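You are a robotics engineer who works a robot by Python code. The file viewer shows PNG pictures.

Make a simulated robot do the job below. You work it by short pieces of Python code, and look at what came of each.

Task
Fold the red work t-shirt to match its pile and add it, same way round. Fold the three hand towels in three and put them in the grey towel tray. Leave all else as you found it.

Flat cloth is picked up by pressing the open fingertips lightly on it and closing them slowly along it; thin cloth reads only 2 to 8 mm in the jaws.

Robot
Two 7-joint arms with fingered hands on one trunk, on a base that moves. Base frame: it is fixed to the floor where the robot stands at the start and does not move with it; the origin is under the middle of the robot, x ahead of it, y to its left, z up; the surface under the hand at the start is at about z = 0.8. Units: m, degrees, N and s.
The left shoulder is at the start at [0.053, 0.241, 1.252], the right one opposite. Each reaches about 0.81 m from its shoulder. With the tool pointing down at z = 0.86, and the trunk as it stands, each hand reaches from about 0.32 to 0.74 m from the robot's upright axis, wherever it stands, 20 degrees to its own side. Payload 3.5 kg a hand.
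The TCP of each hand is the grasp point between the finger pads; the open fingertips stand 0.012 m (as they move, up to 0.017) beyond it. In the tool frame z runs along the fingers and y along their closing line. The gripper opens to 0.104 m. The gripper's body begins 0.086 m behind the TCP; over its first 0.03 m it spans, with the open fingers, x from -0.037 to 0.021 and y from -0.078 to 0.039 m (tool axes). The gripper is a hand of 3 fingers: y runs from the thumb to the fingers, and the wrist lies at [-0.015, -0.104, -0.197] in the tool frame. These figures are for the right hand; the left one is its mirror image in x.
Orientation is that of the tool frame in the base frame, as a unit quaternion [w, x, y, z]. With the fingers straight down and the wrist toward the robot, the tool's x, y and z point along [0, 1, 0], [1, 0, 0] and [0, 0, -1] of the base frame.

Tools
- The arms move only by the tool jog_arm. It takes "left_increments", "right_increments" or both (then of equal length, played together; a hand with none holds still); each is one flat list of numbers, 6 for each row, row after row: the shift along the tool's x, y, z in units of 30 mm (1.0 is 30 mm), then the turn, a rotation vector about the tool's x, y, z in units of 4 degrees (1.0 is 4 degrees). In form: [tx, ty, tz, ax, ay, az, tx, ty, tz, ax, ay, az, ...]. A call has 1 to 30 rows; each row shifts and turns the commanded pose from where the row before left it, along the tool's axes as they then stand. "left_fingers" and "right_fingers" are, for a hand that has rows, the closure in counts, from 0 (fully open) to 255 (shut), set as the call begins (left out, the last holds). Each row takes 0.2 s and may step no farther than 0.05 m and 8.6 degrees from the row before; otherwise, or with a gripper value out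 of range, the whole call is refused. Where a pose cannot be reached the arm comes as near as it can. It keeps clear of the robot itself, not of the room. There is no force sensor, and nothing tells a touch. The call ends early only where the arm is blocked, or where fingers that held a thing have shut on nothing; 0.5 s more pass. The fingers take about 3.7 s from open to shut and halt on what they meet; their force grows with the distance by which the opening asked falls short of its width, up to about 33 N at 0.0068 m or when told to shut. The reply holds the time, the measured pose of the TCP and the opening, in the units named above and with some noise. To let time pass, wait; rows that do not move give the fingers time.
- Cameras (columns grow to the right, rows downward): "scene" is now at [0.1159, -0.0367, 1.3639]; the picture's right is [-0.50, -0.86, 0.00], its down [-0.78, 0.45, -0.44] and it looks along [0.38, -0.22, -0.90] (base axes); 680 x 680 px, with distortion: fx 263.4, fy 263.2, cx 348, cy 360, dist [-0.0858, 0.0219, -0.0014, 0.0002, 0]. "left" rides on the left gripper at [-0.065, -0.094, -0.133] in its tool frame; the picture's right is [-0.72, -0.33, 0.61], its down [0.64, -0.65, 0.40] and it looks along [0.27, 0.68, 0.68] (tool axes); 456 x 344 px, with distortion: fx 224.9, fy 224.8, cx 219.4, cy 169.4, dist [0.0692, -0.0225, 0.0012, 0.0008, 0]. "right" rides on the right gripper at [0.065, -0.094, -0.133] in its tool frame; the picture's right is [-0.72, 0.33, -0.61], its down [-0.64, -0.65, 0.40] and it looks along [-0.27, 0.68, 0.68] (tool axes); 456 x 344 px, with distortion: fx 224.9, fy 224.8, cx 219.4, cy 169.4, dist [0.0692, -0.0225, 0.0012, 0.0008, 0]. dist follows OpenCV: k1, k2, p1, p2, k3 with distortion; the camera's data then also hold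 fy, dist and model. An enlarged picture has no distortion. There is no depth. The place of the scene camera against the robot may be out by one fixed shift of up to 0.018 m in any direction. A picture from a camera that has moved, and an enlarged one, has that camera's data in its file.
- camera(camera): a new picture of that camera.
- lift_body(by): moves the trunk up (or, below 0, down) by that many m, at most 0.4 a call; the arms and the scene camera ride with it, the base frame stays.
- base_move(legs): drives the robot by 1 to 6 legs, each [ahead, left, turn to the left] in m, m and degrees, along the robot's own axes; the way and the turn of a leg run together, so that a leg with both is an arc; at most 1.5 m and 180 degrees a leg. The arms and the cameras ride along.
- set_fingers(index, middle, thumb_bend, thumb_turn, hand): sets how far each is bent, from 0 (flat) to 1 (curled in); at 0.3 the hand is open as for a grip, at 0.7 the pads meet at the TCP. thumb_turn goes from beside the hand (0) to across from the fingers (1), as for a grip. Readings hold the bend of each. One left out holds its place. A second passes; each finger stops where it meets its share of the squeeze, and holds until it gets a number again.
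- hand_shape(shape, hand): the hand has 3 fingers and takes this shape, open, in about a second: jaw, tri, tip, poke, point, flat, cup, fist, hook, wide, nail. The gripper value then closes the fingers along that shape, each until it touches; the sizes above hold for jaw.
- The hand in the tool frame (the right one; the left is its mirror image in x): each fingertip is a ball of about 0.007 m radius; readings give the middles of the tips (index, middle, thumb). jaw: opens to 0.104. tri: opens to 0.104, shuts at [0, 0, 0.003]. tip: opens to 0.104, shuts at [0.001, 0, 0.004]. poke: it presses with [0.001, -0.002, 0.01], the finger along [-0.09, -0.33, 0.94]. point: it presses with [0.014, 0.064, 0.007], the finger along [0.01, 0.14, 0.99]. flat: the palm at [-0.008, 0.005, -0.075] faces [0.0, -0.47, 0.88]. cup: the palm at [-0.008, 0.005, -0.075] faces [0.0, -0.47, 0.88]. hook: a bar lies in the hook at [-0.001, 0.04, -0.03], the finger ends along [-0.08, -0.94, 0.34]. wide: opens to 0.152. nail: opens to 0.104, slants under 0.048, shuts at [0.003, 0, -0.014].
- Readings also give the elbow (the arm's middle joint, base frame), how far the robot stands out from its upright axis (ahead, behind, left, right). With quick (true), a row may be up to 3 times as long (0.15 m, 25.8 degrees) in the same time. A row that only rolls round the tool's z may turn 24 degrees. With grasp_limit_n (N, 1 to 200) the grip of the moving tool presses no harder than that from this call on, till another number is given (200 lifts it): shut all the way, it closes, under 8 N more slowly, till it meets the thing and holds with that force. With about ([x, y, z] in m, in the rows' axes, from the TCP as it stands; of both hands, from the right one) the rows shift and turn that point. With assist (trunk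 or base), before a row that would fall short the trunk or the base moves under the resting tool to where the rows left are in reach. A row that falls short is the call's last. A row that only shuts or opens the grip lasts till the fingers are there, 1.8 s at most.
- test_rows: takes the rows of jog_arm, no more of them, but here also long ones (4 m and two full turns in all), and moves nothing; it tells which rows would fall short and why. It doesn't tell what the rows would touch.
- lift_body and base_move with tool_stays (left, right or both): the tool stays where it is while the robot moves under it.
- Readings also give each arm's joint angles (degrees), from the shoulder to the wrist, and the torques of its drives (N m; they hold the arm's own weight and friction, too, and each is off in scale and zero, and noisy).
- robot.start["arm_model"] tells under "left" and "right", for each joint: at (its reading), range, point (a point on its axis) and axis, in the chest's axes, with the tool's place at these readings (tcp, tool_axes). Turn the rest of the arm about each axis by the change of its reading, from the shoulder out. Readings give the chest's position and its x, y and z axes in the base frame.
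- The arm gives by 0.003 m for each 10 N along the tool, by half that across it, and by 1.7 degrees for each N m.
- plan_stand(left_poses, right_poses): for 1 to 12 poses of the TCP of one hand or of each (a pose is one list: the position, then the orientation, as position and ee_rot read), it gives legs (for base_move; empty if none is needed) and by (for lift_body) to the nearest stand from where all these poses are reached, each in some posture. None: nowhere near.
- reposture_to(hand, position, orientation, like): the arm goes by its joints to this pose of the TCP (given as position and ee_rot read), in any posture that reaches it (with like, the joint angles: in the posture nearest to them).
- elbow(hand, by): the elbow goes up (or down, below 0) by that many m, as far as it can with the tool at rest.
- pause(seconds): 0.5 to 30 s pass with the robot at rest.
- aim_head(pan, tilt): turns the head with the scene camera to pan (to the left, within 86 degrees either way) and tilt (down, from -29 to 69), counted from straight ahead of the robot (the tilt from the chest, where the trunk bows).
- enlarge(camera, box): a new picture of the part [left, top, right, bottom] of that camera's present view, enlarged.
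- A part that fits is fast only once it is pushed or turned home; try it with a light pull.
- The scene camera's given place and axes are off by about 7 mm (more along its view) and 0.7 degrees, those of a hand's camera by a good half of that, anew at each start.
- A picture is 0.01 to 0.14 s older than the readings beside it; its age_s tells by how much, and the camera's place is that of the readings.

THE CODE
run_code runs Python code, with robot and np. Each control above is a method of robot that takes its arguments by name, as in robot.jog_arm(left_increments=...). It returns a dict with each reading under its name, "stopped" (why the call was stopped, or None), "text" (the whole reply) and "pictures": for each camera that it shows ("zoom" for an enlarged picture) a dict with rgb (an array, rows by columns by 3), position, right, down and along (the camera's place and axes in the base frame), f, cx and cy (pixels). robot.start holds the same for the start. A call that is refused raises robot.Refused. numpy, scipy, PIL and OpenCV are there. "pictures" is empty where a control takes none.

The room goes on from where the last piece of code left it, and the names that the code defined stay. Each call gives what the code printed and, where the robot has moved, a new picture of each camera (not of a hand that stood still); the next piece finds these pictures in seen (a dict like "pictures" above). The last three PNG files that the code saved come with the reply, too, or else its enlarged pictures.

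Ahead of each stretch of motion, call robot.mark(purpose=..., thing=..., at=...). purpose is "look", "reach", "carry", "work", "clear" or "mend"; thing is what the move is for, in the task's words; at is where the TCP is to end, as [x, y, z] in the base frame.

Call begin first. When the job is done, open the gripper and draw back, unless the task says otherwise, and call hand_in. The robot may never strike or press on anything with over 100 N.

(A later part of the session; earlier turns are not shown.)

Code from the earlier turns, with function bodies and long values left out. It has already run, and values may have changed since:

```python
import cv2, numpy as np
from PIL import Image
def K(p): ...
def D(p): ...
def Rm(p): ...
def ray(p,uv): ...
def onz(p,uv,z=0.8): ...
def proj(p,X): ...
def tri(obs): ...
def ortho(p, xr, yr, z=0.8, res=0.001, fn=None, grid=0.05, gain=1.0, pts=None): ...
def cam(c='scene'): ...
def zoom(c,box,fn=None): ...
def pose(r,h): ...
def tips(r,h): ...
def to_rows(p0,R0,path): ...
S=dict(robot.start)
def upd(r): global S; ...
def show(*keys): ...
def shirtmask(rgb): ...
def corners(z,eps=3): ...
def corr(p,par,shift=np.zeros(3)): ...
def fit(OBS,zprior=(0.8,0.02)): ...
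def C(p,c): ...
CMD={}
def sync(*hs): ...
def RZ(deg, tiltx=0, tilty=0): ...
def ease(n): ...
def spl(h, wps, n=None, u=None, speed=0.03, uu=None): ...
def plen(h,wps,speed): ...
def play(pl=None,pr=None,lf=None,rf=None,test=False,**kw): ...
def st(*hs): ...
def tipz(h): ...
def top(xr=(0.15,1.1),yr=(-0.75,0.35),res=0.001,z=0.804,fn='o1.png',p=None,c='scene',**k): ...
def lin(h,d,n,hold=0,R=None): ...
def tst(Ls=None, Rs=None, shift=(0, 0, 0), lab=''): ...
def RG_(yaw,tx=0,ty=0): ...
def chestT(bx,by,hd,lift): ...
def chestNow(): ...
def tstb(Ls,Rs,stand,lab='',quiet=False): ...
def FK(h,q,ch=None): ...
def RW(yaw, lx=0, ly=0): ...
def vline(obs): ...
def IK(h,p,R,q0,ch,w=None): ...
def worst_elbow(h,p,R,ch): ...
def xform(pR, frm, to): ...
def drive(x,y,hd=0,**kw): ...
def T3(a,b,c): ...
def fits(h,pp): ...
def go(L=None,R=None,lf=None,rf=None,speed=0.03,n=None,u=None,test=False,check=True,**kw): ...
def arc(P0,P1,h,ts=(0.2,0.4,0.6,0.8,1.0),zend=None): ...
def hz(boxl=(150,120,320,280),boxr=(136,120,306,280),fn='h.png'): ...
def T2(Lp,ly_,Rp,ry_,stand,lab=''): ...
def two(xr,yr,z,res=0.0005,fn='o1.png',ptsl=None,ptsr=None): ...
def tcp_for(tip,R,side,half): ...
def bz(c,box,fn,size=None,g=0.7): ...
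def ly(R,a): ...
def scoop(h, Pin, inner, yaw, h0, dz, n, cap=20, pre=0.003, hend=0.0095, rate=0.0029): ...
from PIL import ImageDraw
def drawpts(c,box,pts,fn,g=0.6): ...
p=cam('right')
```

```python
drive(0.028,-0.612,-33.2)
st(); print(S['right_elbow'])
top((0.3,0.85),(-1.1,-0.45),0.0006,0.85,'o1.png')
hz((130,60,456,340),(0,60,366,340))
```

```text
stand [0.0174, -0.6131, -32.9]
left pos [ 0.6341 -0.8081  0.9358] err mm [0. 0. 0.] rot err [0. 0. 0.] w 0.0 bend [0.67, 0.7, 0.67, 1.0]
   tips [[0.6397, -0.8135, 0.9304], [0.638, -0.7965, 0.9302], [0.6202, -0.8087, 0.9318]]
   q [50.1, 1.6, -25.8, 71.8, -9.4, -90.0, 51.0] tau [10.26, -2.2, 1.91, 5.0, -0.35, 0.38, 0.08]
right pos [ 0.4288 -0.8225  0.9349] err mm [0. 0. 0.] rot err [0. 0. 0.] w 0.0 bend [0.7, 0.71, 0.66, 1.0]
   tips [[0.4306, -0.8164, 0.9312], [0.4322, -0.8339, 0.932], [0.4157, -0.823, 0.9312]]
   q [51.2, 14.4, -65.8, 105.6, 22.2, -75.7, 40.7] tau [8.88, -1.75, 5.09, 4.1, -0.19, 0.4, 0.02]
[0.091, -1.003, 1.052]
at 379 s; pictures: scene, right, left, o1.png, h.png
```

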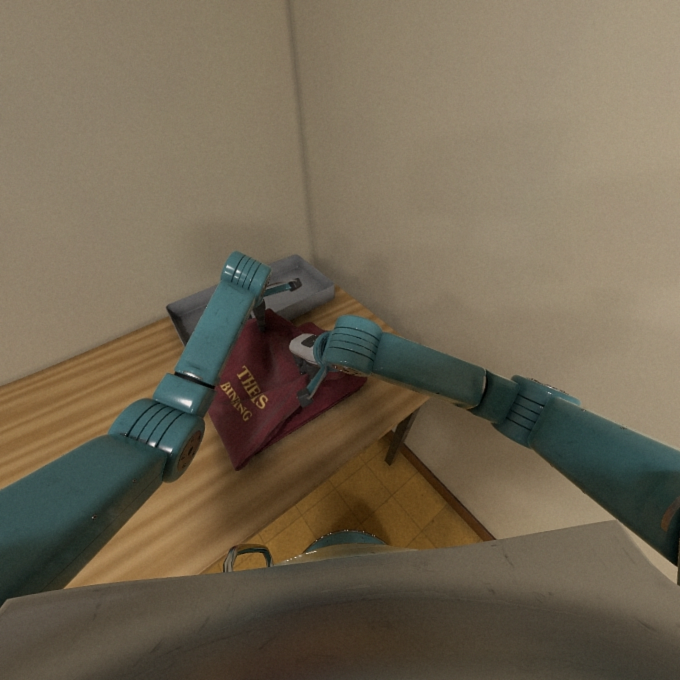

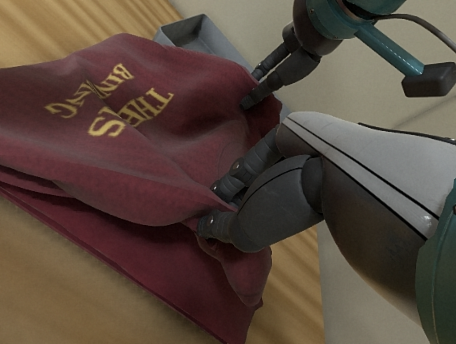

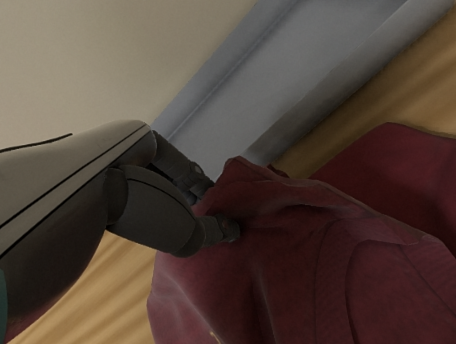

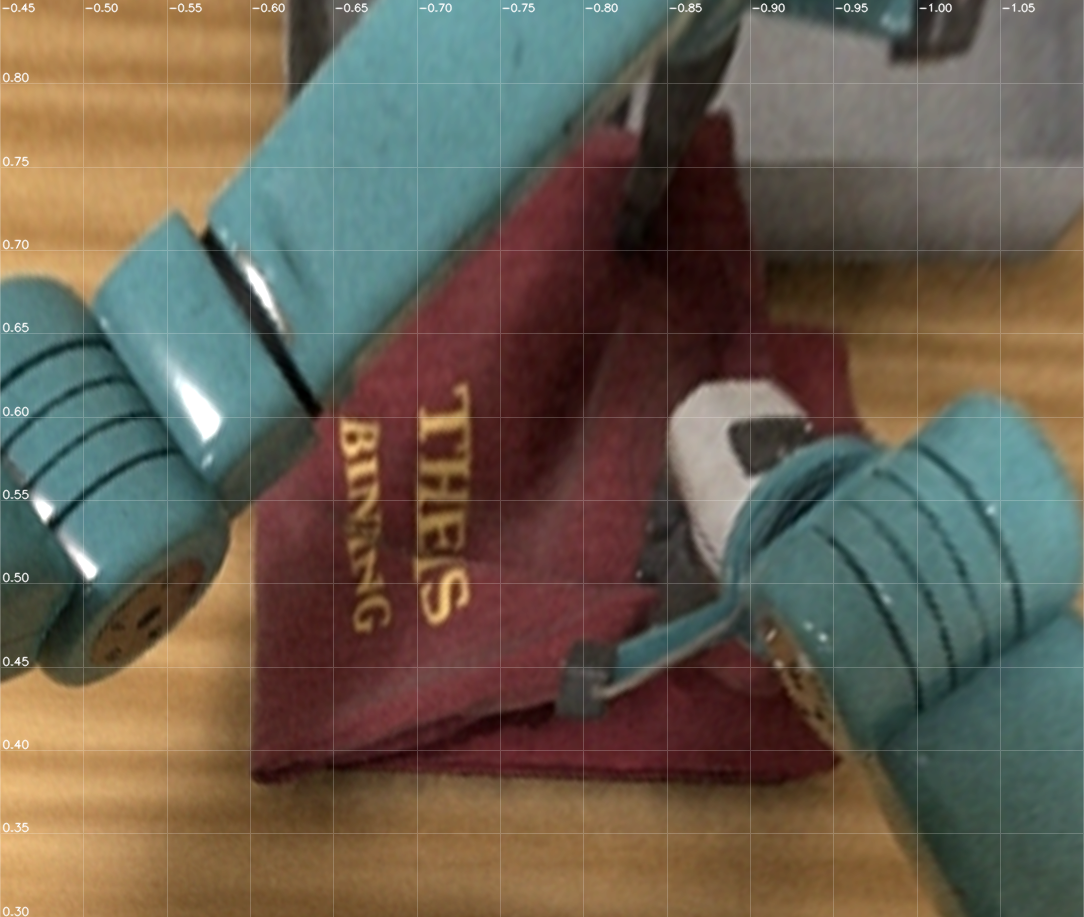

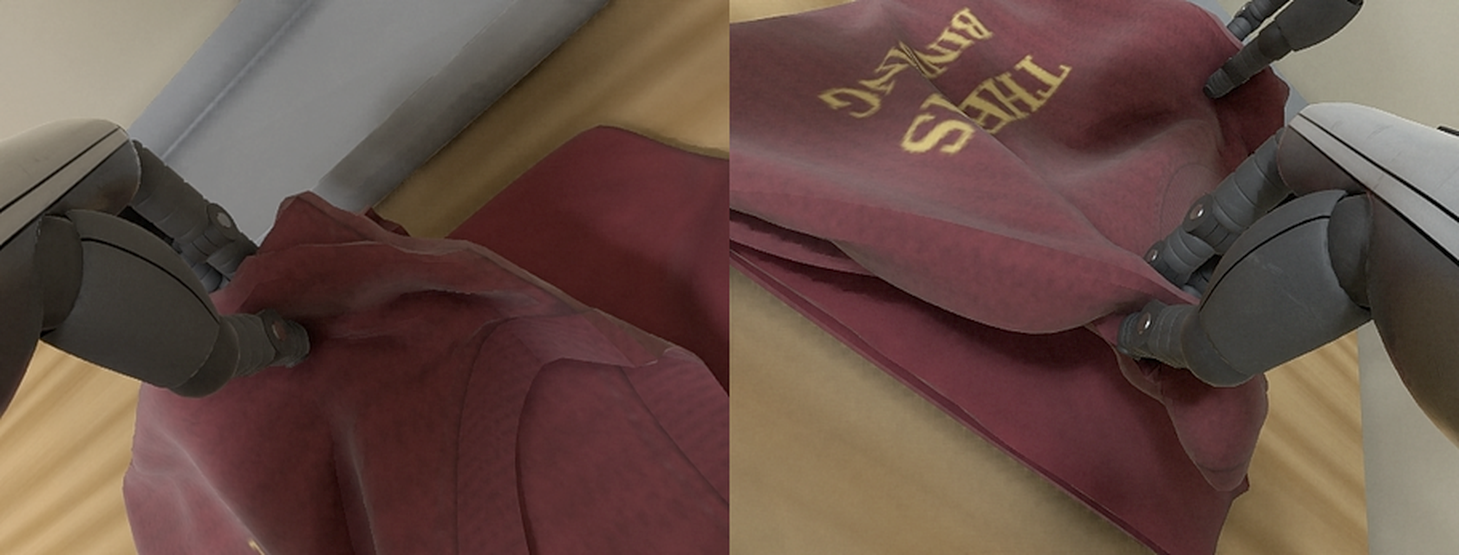

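```python
L=[((0.642,-0.845,0.912),RG_(-2,4)),((0.647,-0.864,0.885),RG_(-2,7))]
R=[((0.436,-0.860,0.912),RG_(0,-7)),((0.440,-0.879,0.885),RG_(0,-11))]
go(L=L,R=R,n=6)
st(); print(S['right_elbow'])
top((0.3,0.85),(-1.1,-0.45),0.0006,0.855,'o1.png')
hz((130,60,456,340),(0,60,366,340))
```

```text
TEST: every row is in reach
["left joints allow a turn about the tool's z of: [60.0, 0.0]", "right joints allow a turn about the tool's z of: [90.0, -140.0]"]
left pos [ 0.647  -0.8641  0.8856] err mm [ 0.  -0.1  0.6] rot err [-0.2 -0.1  0. ] w 0.0 bend [0.67, 0.7, 0.67, 1.0]
   tips [[0.6521, -0.8695, 0.8798], [0.6505, -0.8525, 0.8797], [0.6329, -0.8646, 0.8828]]
   q [66.3, -5.2, -38.1, 31.7, 3.6, -70.4, 59.7] tau [11.49, -2.6, 1.63, 4.63, -0.26, 0.34, 0.17]
right pos [ 0.4395 -0.8788  0.8853] err mm [-0.5  0.2  0.3] rot err [-0.   0.2 -0.1] w 0.0 bend [0.7, 0.71, 0.66, 1.0]
   tips [[0.4418, -0.8727, 0.8818], [0.4428, -0.8898, 0.8808], [0.427, -0.8792, 0.88]]
   q [45.1, 22.1, -64.7, 100.2, 17.1, -56.2, 38.1] tau [8.29, -0.1, 5.33, 4.19, -0.31, 0.39, 0.0]
[0.046, -1.022, 1.037]
at 381 s; pictures: scene, right, left, o1.png, h.png
```

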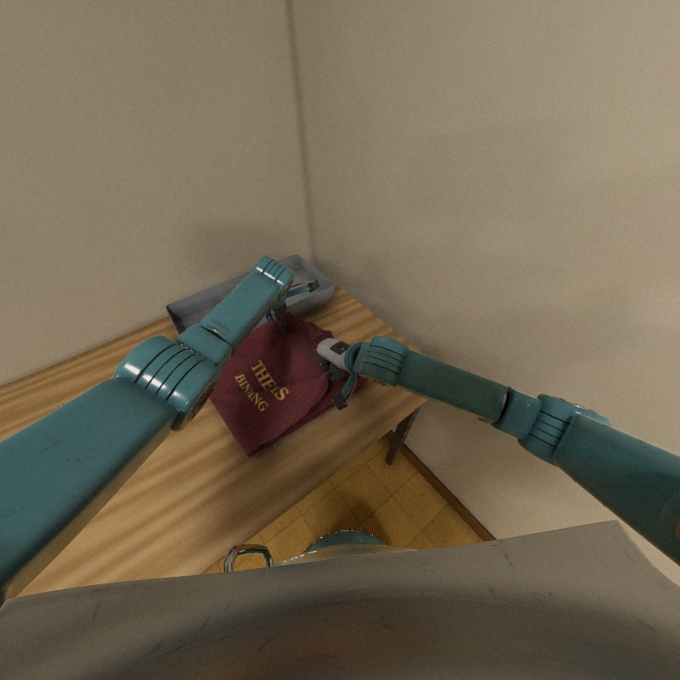

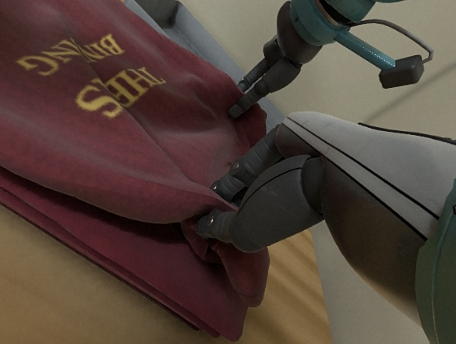

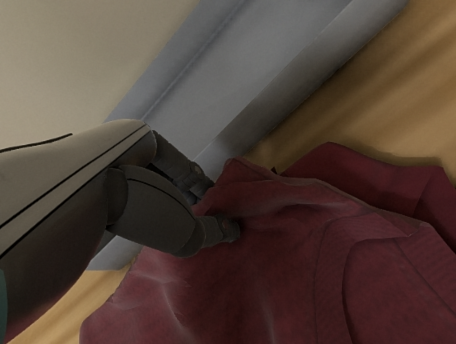

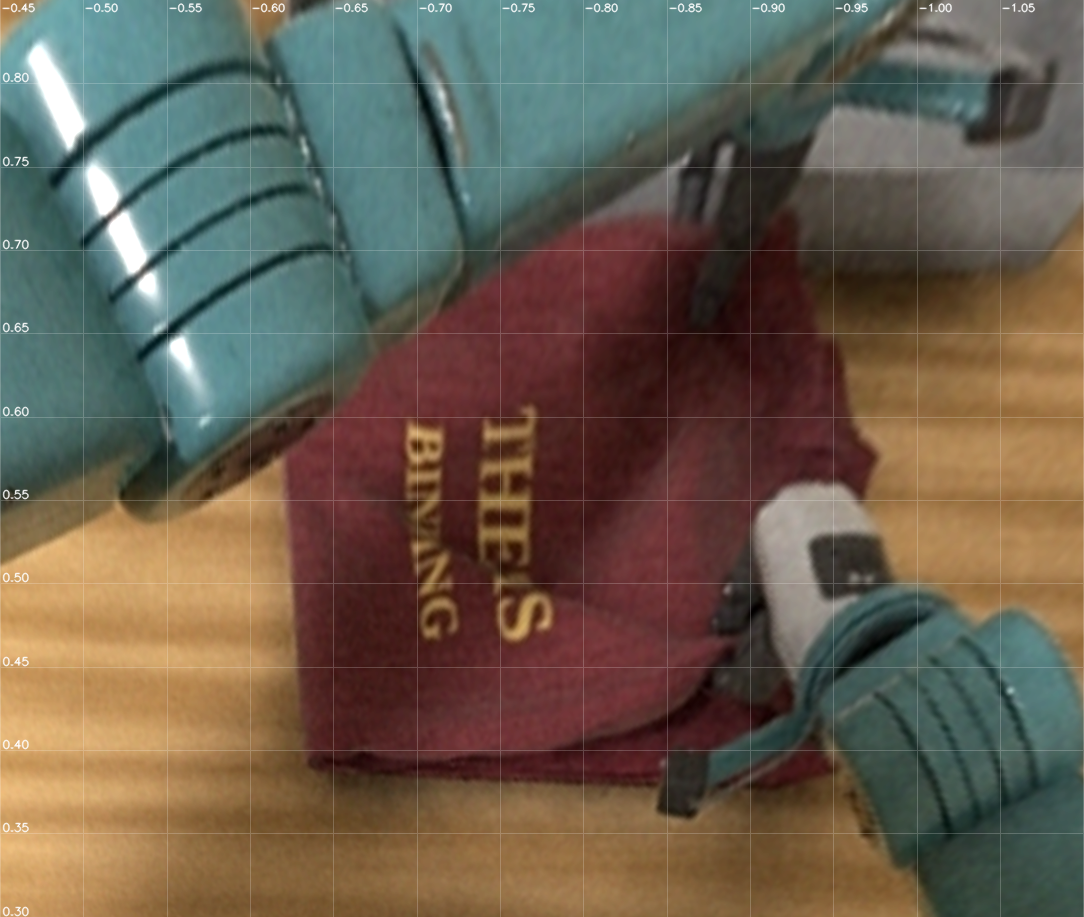

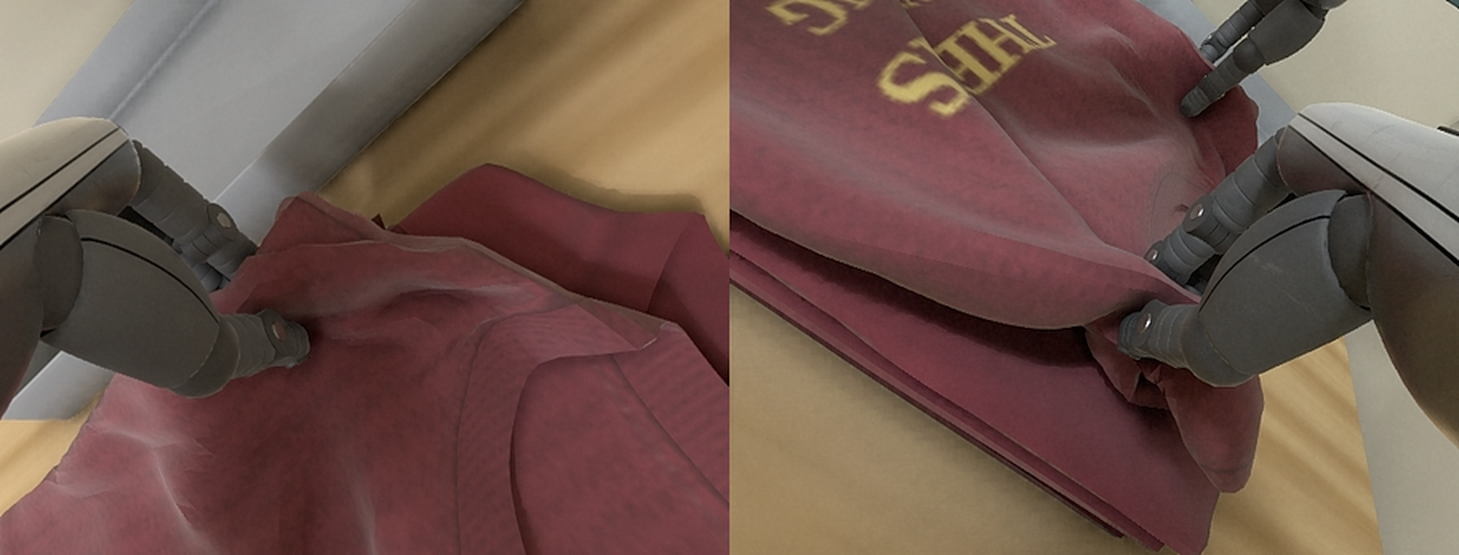

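```python
L=[((0.641,-0.882,0.866),RG_(-4,4))]
R=[((0.436,-0.886,0.865),RG_(0,-12))]
go(L=L,R=R,n=4)
st()
robot.mark(purpose='clear',thing='red work t-shirt',at=[0.66,-0.88,0.875])
L=[((0.656,-0.882,0.869),RG_(-4,0)),((0.662,-0.882,0.874),RG_(-4,-3))]
R=[((0.421,-0.886,0.868),RG_(0,-8)),((0.414,-0.886,0.873),RG_(0,-5))]
go(L=L,R=R,lf=125,rf=125,n=9)
st(); print(S['right_elbow'])
top((0.3,0.85),(-1.1,-0.45),0.0006,0.855,'o1.png')
hz((130,60,456,340),(0,60,366,340))
```

```text
TEST: every row is in reach
["left joints allow a turn about the tool's z of: [60.0, 0.0]", "right joints allow a turn about the tool's z of: [80.0, -40.0]"]
left pos [ 0.641  -0.8818  0.8659] err mm [ 0.   0.2 -0.1] rot err [ 0.4 -0.1 -0. ] w 0.0 bend [0.67, 0.7, 0.67, 1.0]
   tips [[0.6461, -0.8874, 0.8603], [0.6451, -0.8704, 0.8601], [0.627, -0.8818, 0.8625]]
   q [70.6, -10.2, -48.6, 16.8, 9.5, -59.5, 63.5] tau [11.07, -2.9, 1.22, 4.22, -0.21, 0.45, 0.18]
right pos [ 0.436 -0.886  0.866] err mm [0. 0. 1.] rot err [-0.1  0.  -0.2] w 0.0 bend [0.7, 0.71, 0.66, 1.0]
   tips [[0.4384, -0.8799, 0.8626], [0.4417, -0.8975, 0.8622], [0.4232, -0.8872, 0.8598]]
   q [42.8, 23.2, -64.9, 98.5, 14.7, -51.7, 38.2] tau [7.98, -0.26, 4.8, 3.7, -0.21, 0.38, -0.03]
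TEST: every row is in reach
["left joints allow a turn about the tool's z of: [50.0, 0.0]", "right joints allow a turn about the tool's z of: [100.0, -130.0]"]
left pos [ 0.6616 -0.8815  0.8727] err mm [-0.4  0.5 -1.3] rot err [ 0.3 -0.  -0.1] w 0.0551 bend [0.5, 0.49, 0.48, 1.0]
   tips [[0.694, -0.8896, 0.8711], [0.6968, -0.8724, 0.8719], [0.627, -0.8793, 0.8676]]
   q [71.1, -7.1, -65.7, 21.1, 16.2, -57.9, 72.1] tau [11.82, -3.01, 1.86, 2.8, -0.26, 0.24, 0.05]
right pos [ 0.4143 -0.8864  0.8732] err mm [ 0.3 -0.4  0.2] rot err [ 0.  -0.2 -0.2] w 0.0533 bend [0.5, 0.5, 0.5, 1.0]
   tips [[0.4483, -0.8807, 0.873], [0.448, -0.8974, 0.8731], [0.3799, -0.8864, 0.8664]]
   q [45.5, 24.1, -65.3, 101.8, 21.7, -61.0, 36.5] tau [8.55, -0.73, 5.23, 3.93, -0.24, 0.5, 0.01]
[0.04, -1.03, 1.041]
at 387 s; pictures: scene, right, left, o1.png, h.png
```

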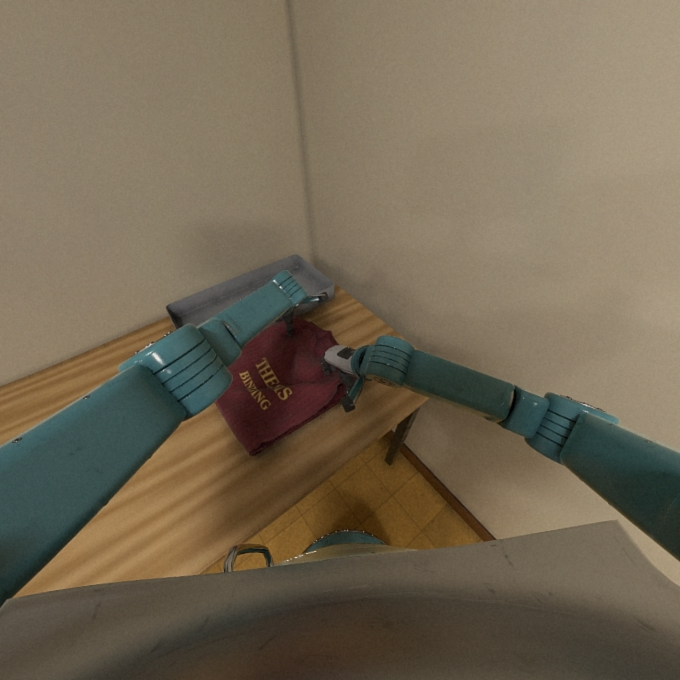

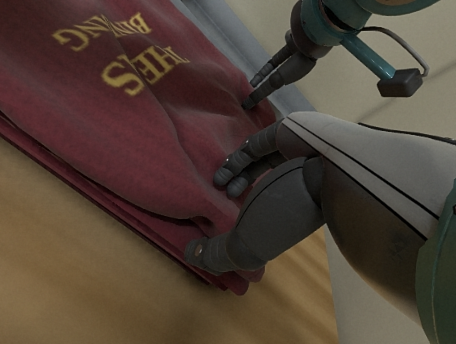

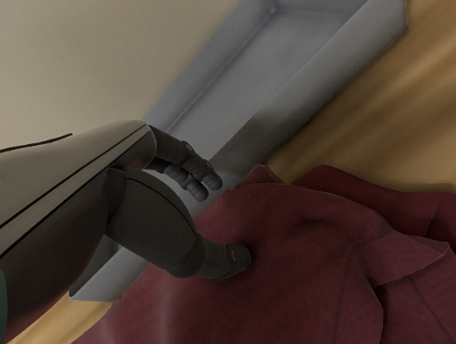

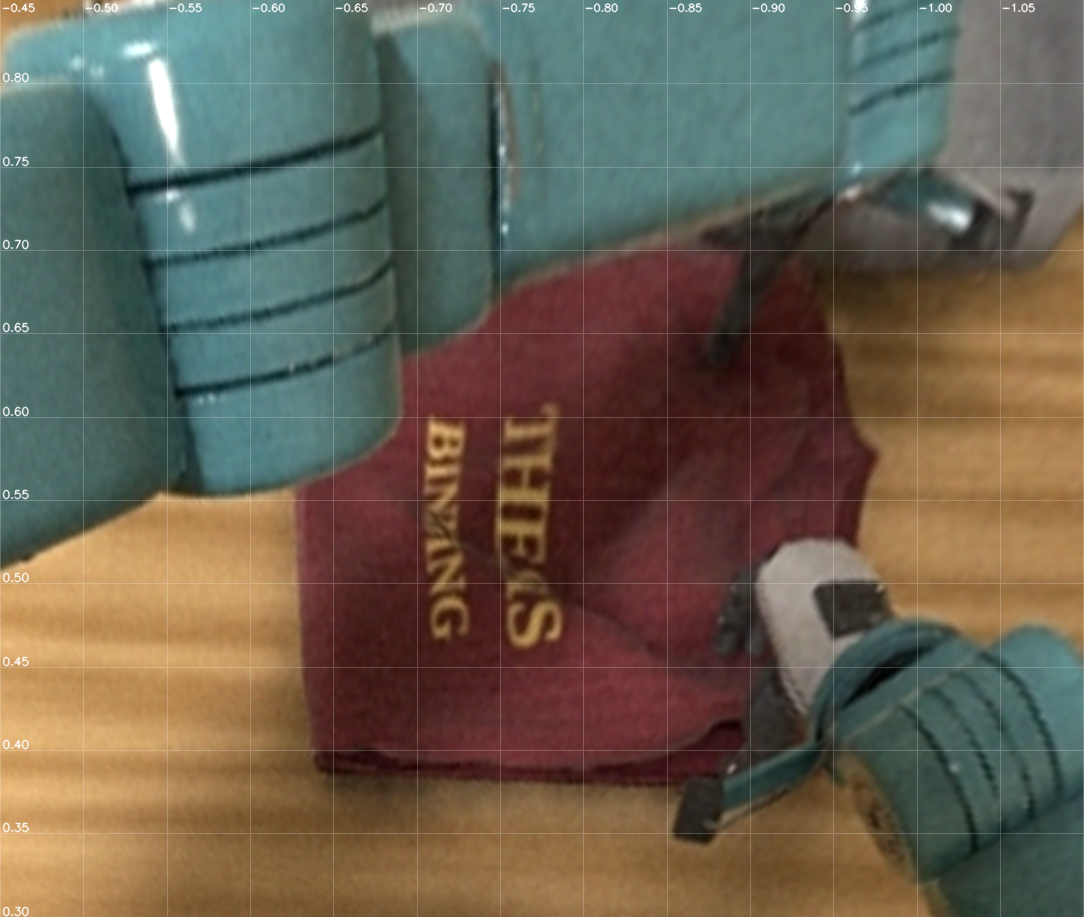

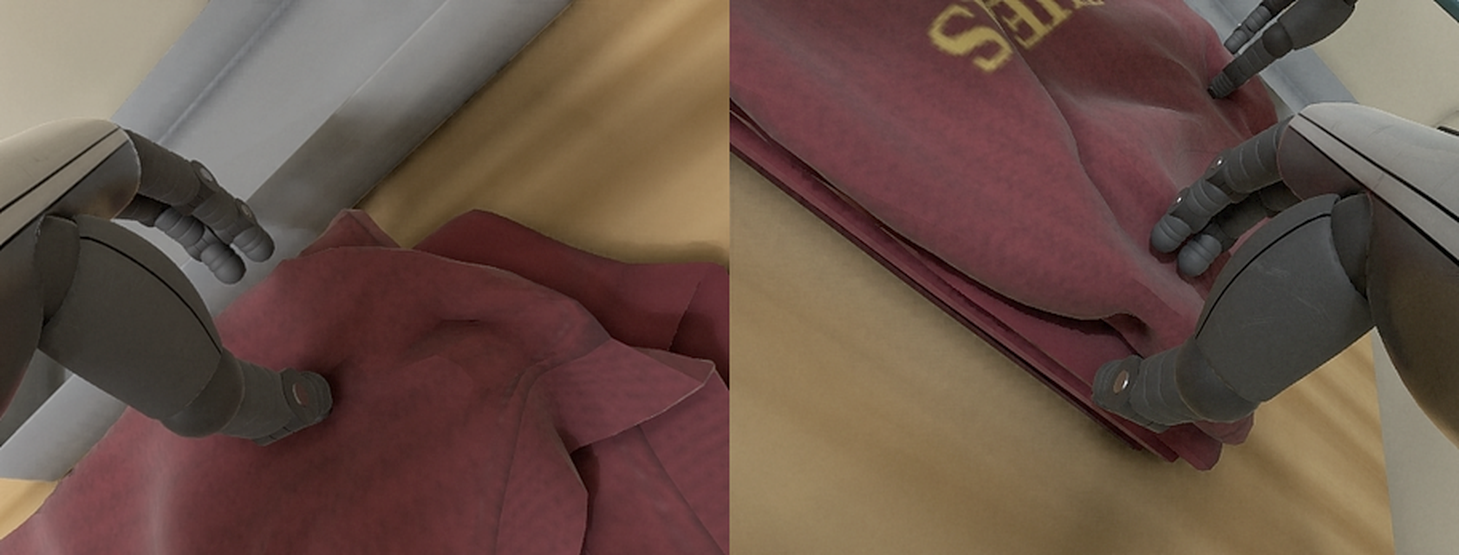

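```python
robot.mark(purpose='clear',thing='red work t-shirt',at=[0.30,-0.80,0.98])
pl0,Rl=CMD['left']; pl0=np.array(pl0)
L=[(pl0+[0,0,-0.0005],Rl),(pl0+[0,0,-0.001],Rl),(pl0+[-0.004,0.004,0.03],RG_(-4,-5)),((0.58,-0.70,0.97),RG_(-15,-8)),((0.50,-0.50,0.99),RG_(-30,-8))]
R=[((0.403,-0.886,0.867),RG_(0,-3)),((0.375,-0.886,0.866),RG_(0,0)),((0.355,-0.884,0.89),RG_(0,0)),((0.32,-0.89,0.95),RG_(-8,0)),((0.27,-0.90,0.98),RG_(-15,0))]
print([np.round(worst_elbow('right',p,R_,chestNow())[0],2) for p,R_ in R])
go(L=L,R=R,n=16,u=[0,0.12,0.27,0.42,0.72,1])
st(); print(S['right_elbow'])
top((0.3,0.85),(-1.1,-0.45),0.0006,0.86,'o1.png')
_=bz('scene',(190,280,390,480),'s.png')
```

```text
[np.float64(-1.08), np.float64(-1.09), np.float64(-1.1), np.float64(-1.11), np.float64(-1.13)]
TEST: left hand would fall short: row 22, 23, 24 (row 22: joint 4 at its end (1 is at the shoulder); short by 0.021 m and 1.0 degrees; the last pose is in reach with the trunk moved by 0.05 m; with assist the robot looks for a place from which the rows are in reach)
Traceback (most recent call last):
  File "code140", line 6, in <module>
    go(L=L,R=R,n=16,u=[0,0.12,0.27,0.42,0.72,1])
    ~~^^^^^^^^^^^^^^^^^^^^^^^^^^^^^^^^^^^^^^^^^^
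  File "code72", line 12, in go
    if check and not play(pl,pr,test=True): raise RuntimeError('out of reach')
                                            ^^^^^^^^^^^^^^^^^^^^^^^^^^^^^^^^^^
RuntimeError: out of reach
at 387 s; pictures: scene
```

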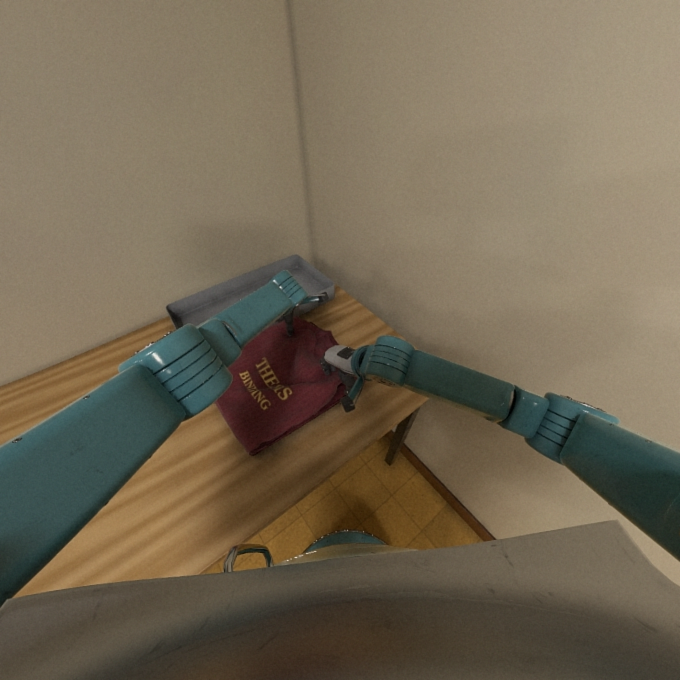

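```python
L=[(pl0+[0,0,-0.0005],Rl),(pl0+[0,0,-0.001],Rl),(pl0+[-0.004,0.004,0.03],RG_(-4,-5)),((0.61,-0.72,0.95),RG_(-20,-6)),((0.58,-0.52,0.95),RG_(-45,-4))]
R=[((0.403,-0.886,0.867),RG_(0,-3)),((0.375,-0.886,0.866),RG_(0,0)),((0.355,-0.884,0.89),RG_(0,0)),((0.335,-0.885,0.93),RG_(-3,0)),((0.31,-0.885,0.94),RG_(-6,0))]
go(L=L,R=R,n=16,u=[0,0.12,0.27,0.42,0.72,1])
st(); print(S['right_elbow'])
top((0.3,0.85),(-1.1,-0.45),0.0006,0.86,'o1.png')
_=bz('scene',(190,280,390,480),'s.png')
```

```text
TEST: every row is in reach
["left joints allow a turn about the tool's z of: [0.0, -140.0]", "right joints allow a turn about the tool's z of: [40.0, -230.0]"]
left pos [ 0.58   -0.5201  0.9497] err mm [ 0.  -0.1 -0.3] rot err [-0.1  0.  -0.1] w 0.0545 bend [0.5, 0.49, 0.48, 1.0]
   tips [[0.5992, -0.5475, 0.9489], [0.6125, -0.5363, 0.9498], [0.5554, -0.4959, 0.9438]]
   q [55.2, 90.5, -74.6, 122.0, 47.9, -31.9, 41.5] tau [3.91, 5.71, 5.35, 1.03, 0.09, 0.48, 0.07]
right pos [ 0.3101 -0.8843  0.9403] err mm [0.1 0.7 0.3] rot err [-0.4  0.  -0.4] w 0.0533 bend [0.5, 0.5, 0.5, 1.0]
   tips [[0.3444, -0.882, 0.9374], [0.3433, -0.8981, 0.9376], [0.2754, -0.8808, 0.9363]]
   q [44.0, 35.0, -62.0, 130.5, 24.7, -84.0, 47.6] tau [6.41, 0.67, 4.55, 3.4, -0.33, 0.33, 0.01]
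[-0.005, -1.064, 1.056]
at 394 s; pictures: scene, right, left, o1.png, s.png
```

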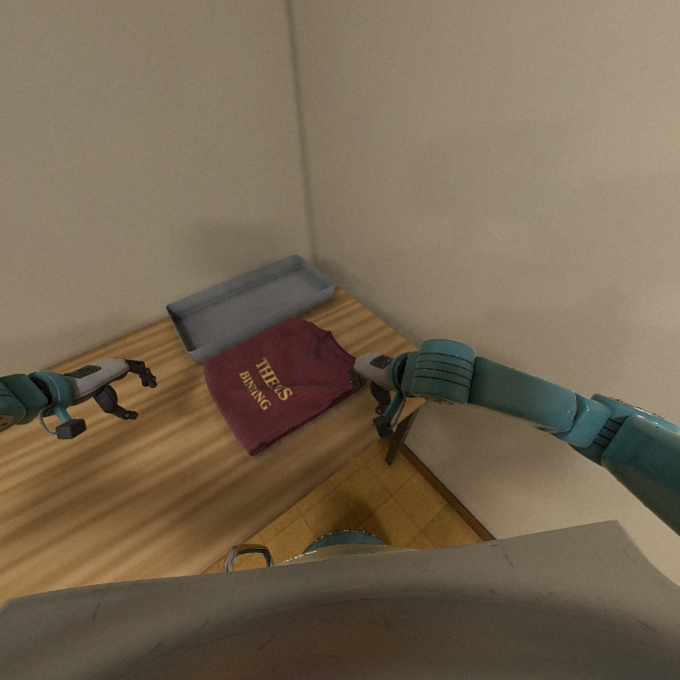

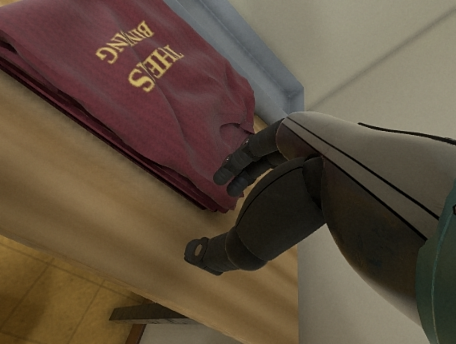

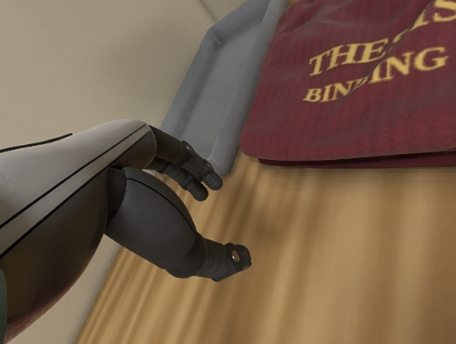

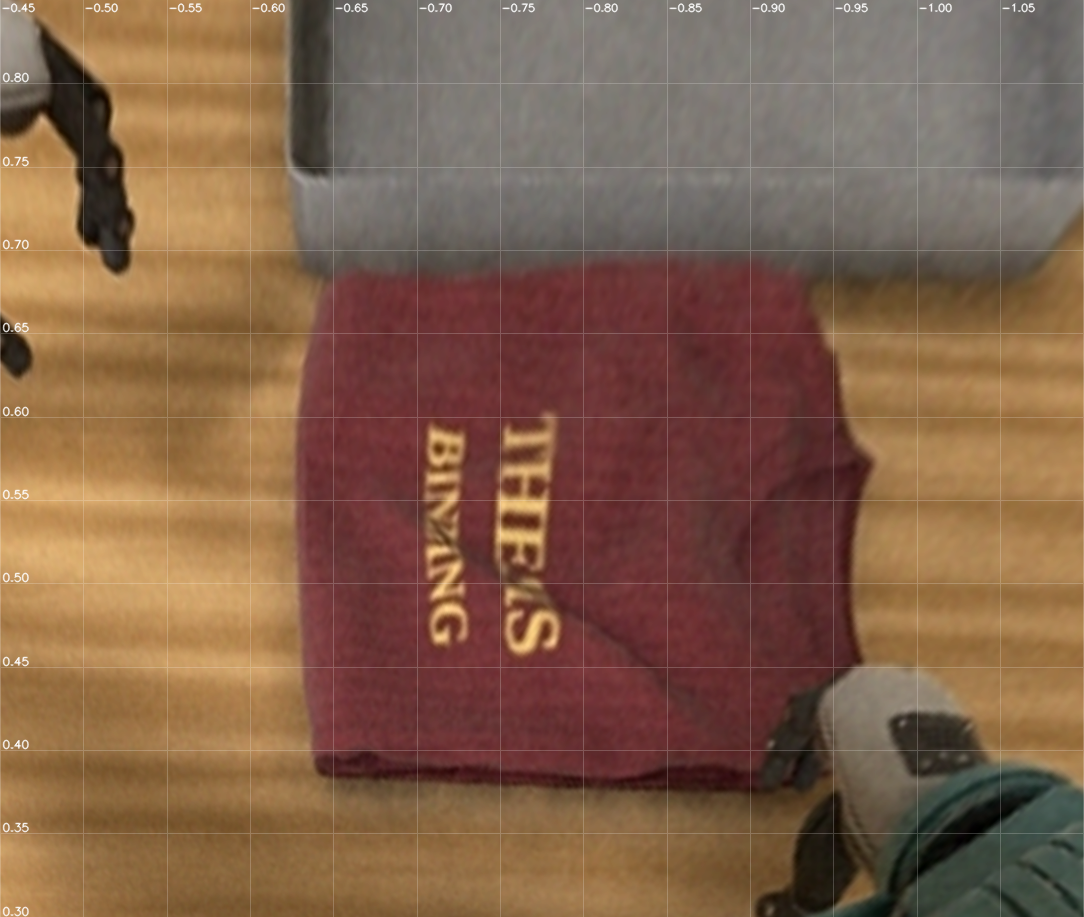

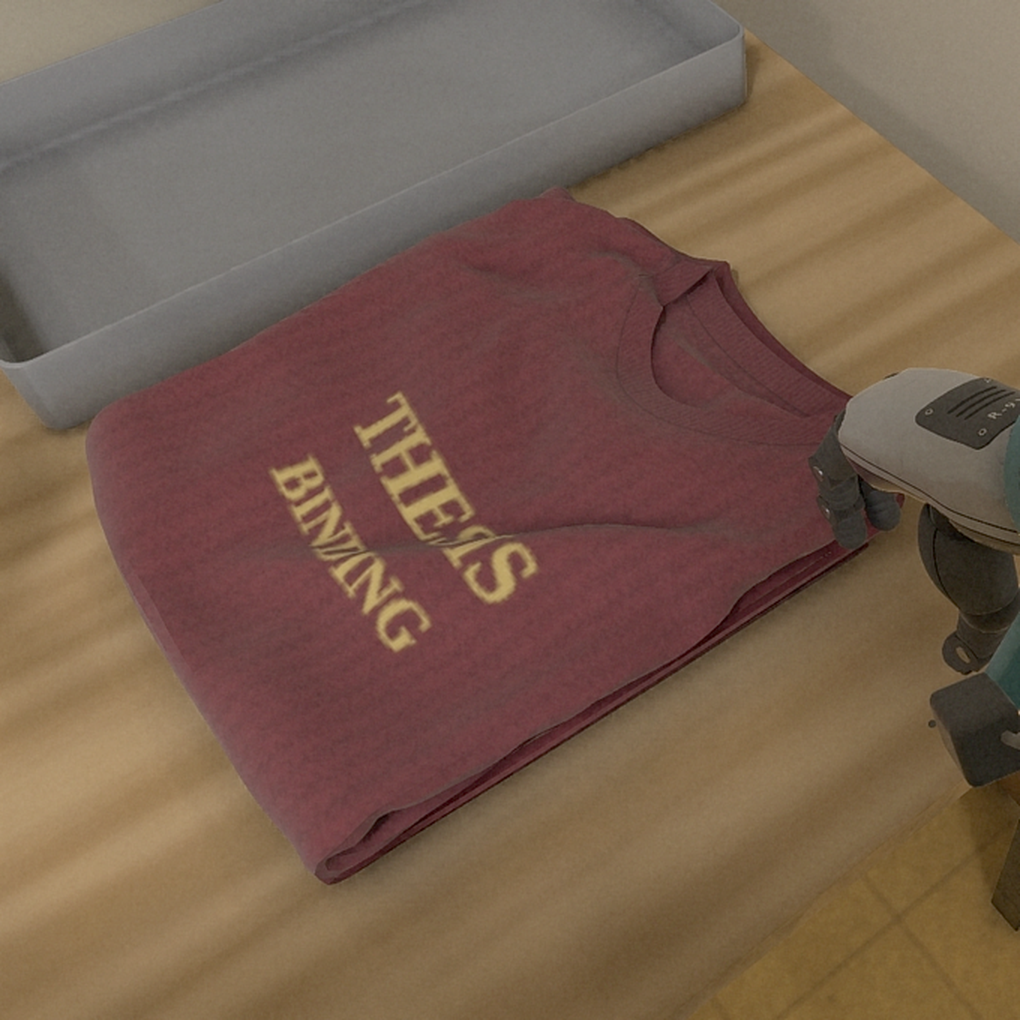

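```python
ps=cam('scene'); pl_=cam('left'); pr_=cam('right')
ims=[]
for zz in (0.86,0.875):
    row=[]
    for c,p in (('scene',ps),('left',pl_),('right',pr_)):
        top((0.36,0.72),(-1.0,-0.58),0.001,zz,'/tmp/a.jpg',p,c); row.append(np.asarray(Image.open('/tmp/a.jpg')))
    ims.append(np.hstack(row))
Image.fromarray(np.vstack(ims)).save('o1.png')
top((0.68,1.08),(-1.18,-0.55),0.0006,0.86,'o2.png',ps,'scene')
_=bz('left',(200,0,456,190),'l.png')
```

```text
at 394 s; pictures: o1.png, o2.png, l.png
```

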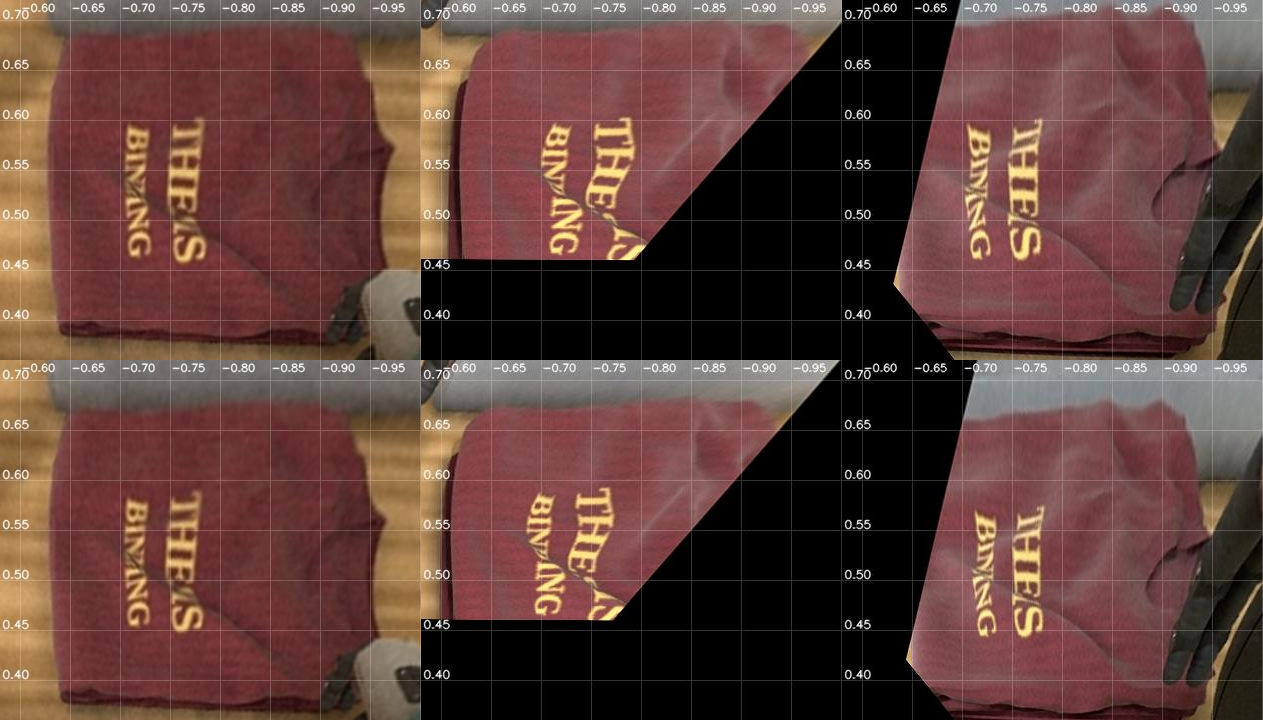

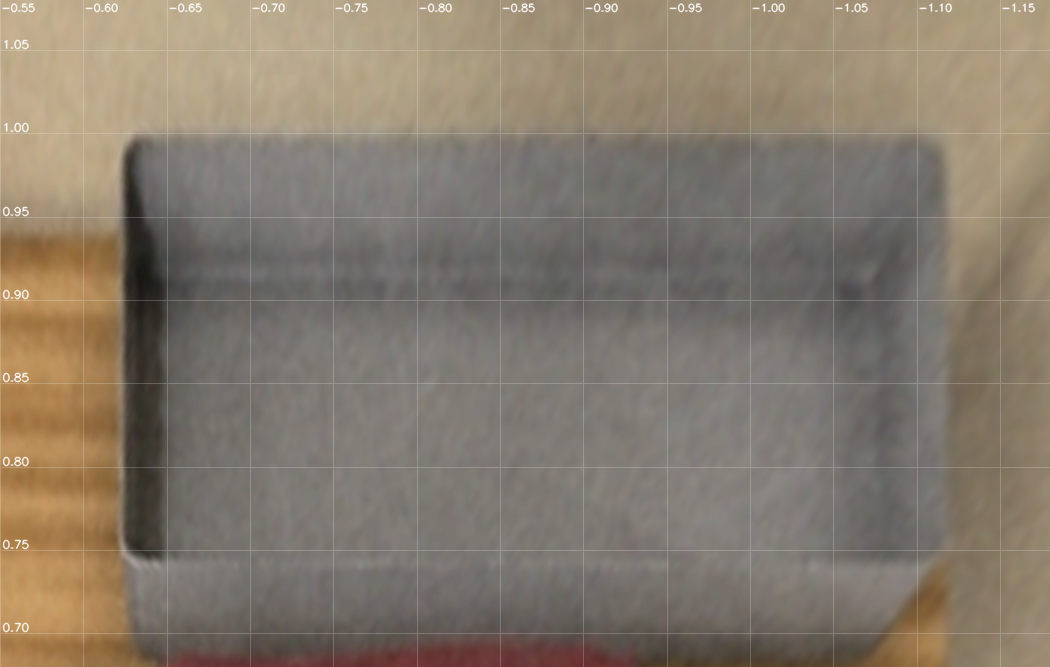

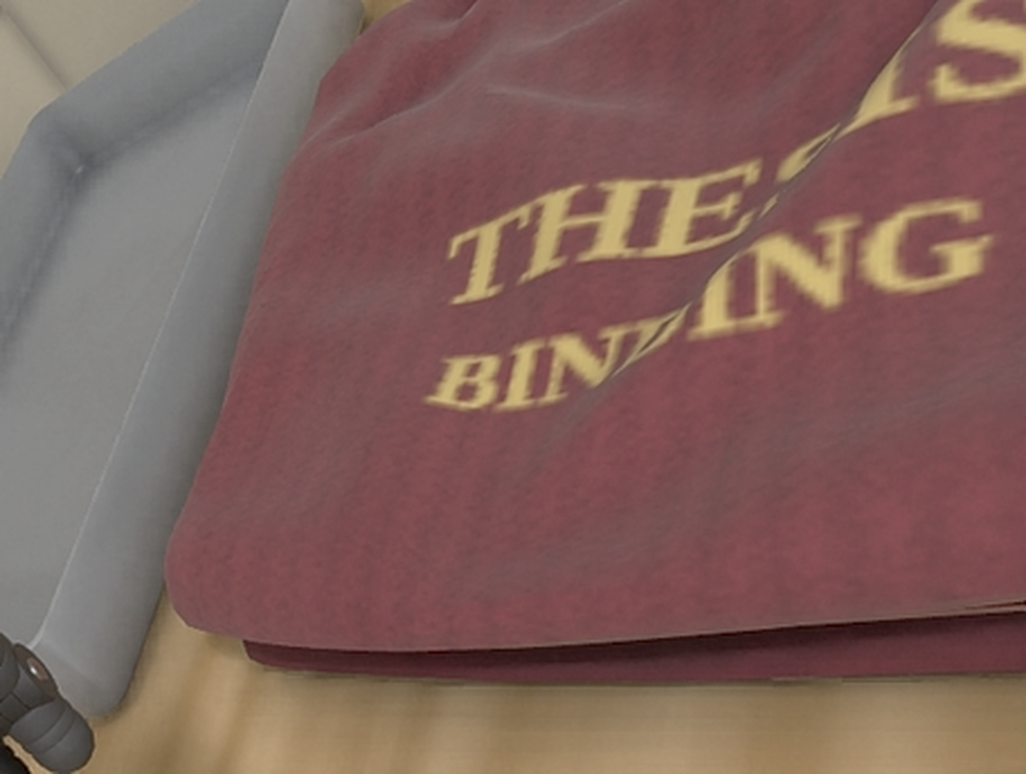

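```python
robot.mark(purpose='reach',thing='blue hand towel',at=[0.40,0.35,0.9])
drive(-0.06,0.22,0)
st()
top((0.25,1.0),(-0.05,0.8),0.0008,0.81,'o1.png')
```

```text
stand [-0.0628, 0.2127, -0.4]
left pos [0.3608 0.5914 0.9496] err mm [0. 0. 0.] rot err [0. 0. 0.] w 0.0545 bend [0.5, 0.49, 0.48, 1.0]
   tips [[0.3917, 0.5787, 0.9488], [0.3969, 0.5954, 0.9496], [0.327, 0.5985, 0.9437]]
   q [55.2, 90.5, -74.5, 121.9, 47.8, -32.0, 41.6] tau [4.25, 5.18, 5.17, 1.38, 0.0, 0.34, 0.13]
right pos [0.3293 0.1388 0.9398] err mm [0. 0. 0.] rot err [0. 0. 0.] w 0.0533 bend [0.5, 0.5, 0.5, 1.0]
   tips [[0.3572, 0.1589, 0.9368], [0.3648, 0.1447, 0.937], [0.298, 0.1234, 0.9358]]
   q [43.9, 34.8, -62.0, 130.5, 24.3, -84.4, 48.0] tau [6.22, 1.27, 4.86, 3.51, -0.25, 0.51, 0.0]
at 399 s; pictures: scene, right, left, o1.png
```

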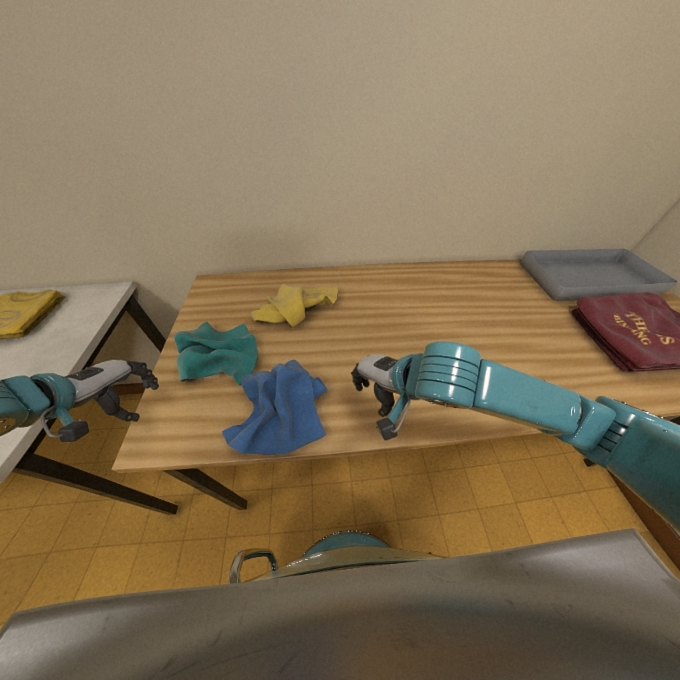

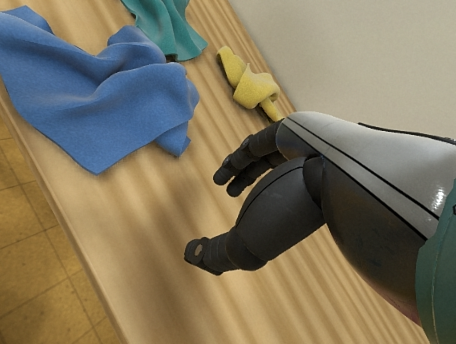

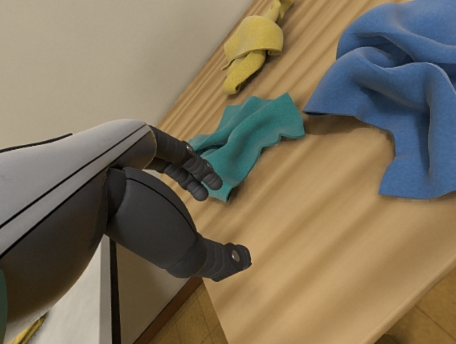

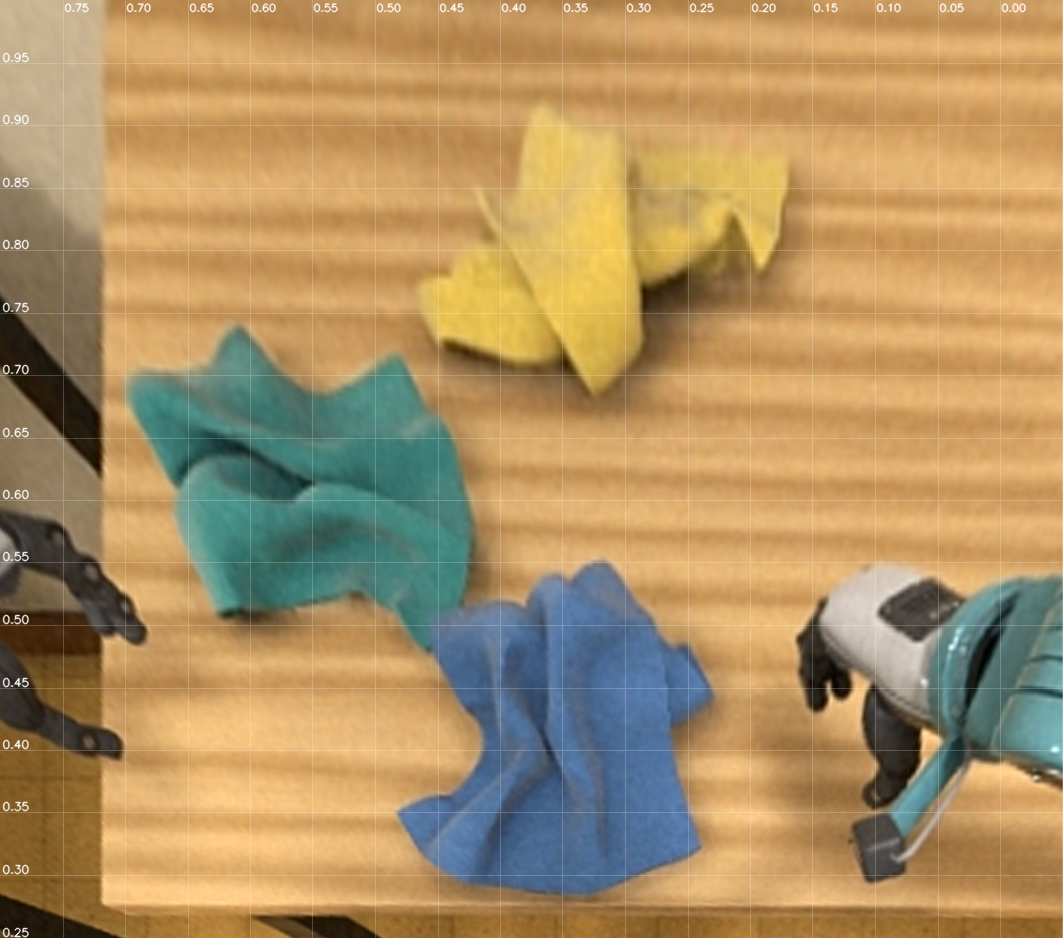

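```python
_=bz('scene',(210,340,340,470),'s.png',g=0.85)
_=bz('right',(0,0,240,190),'r.png',g=0.85)
_=bz('left',(270,0,456,215),'l.png',g=0.85)
```

```text
at 399 s; pictures: s.png, r.png, l.png
```

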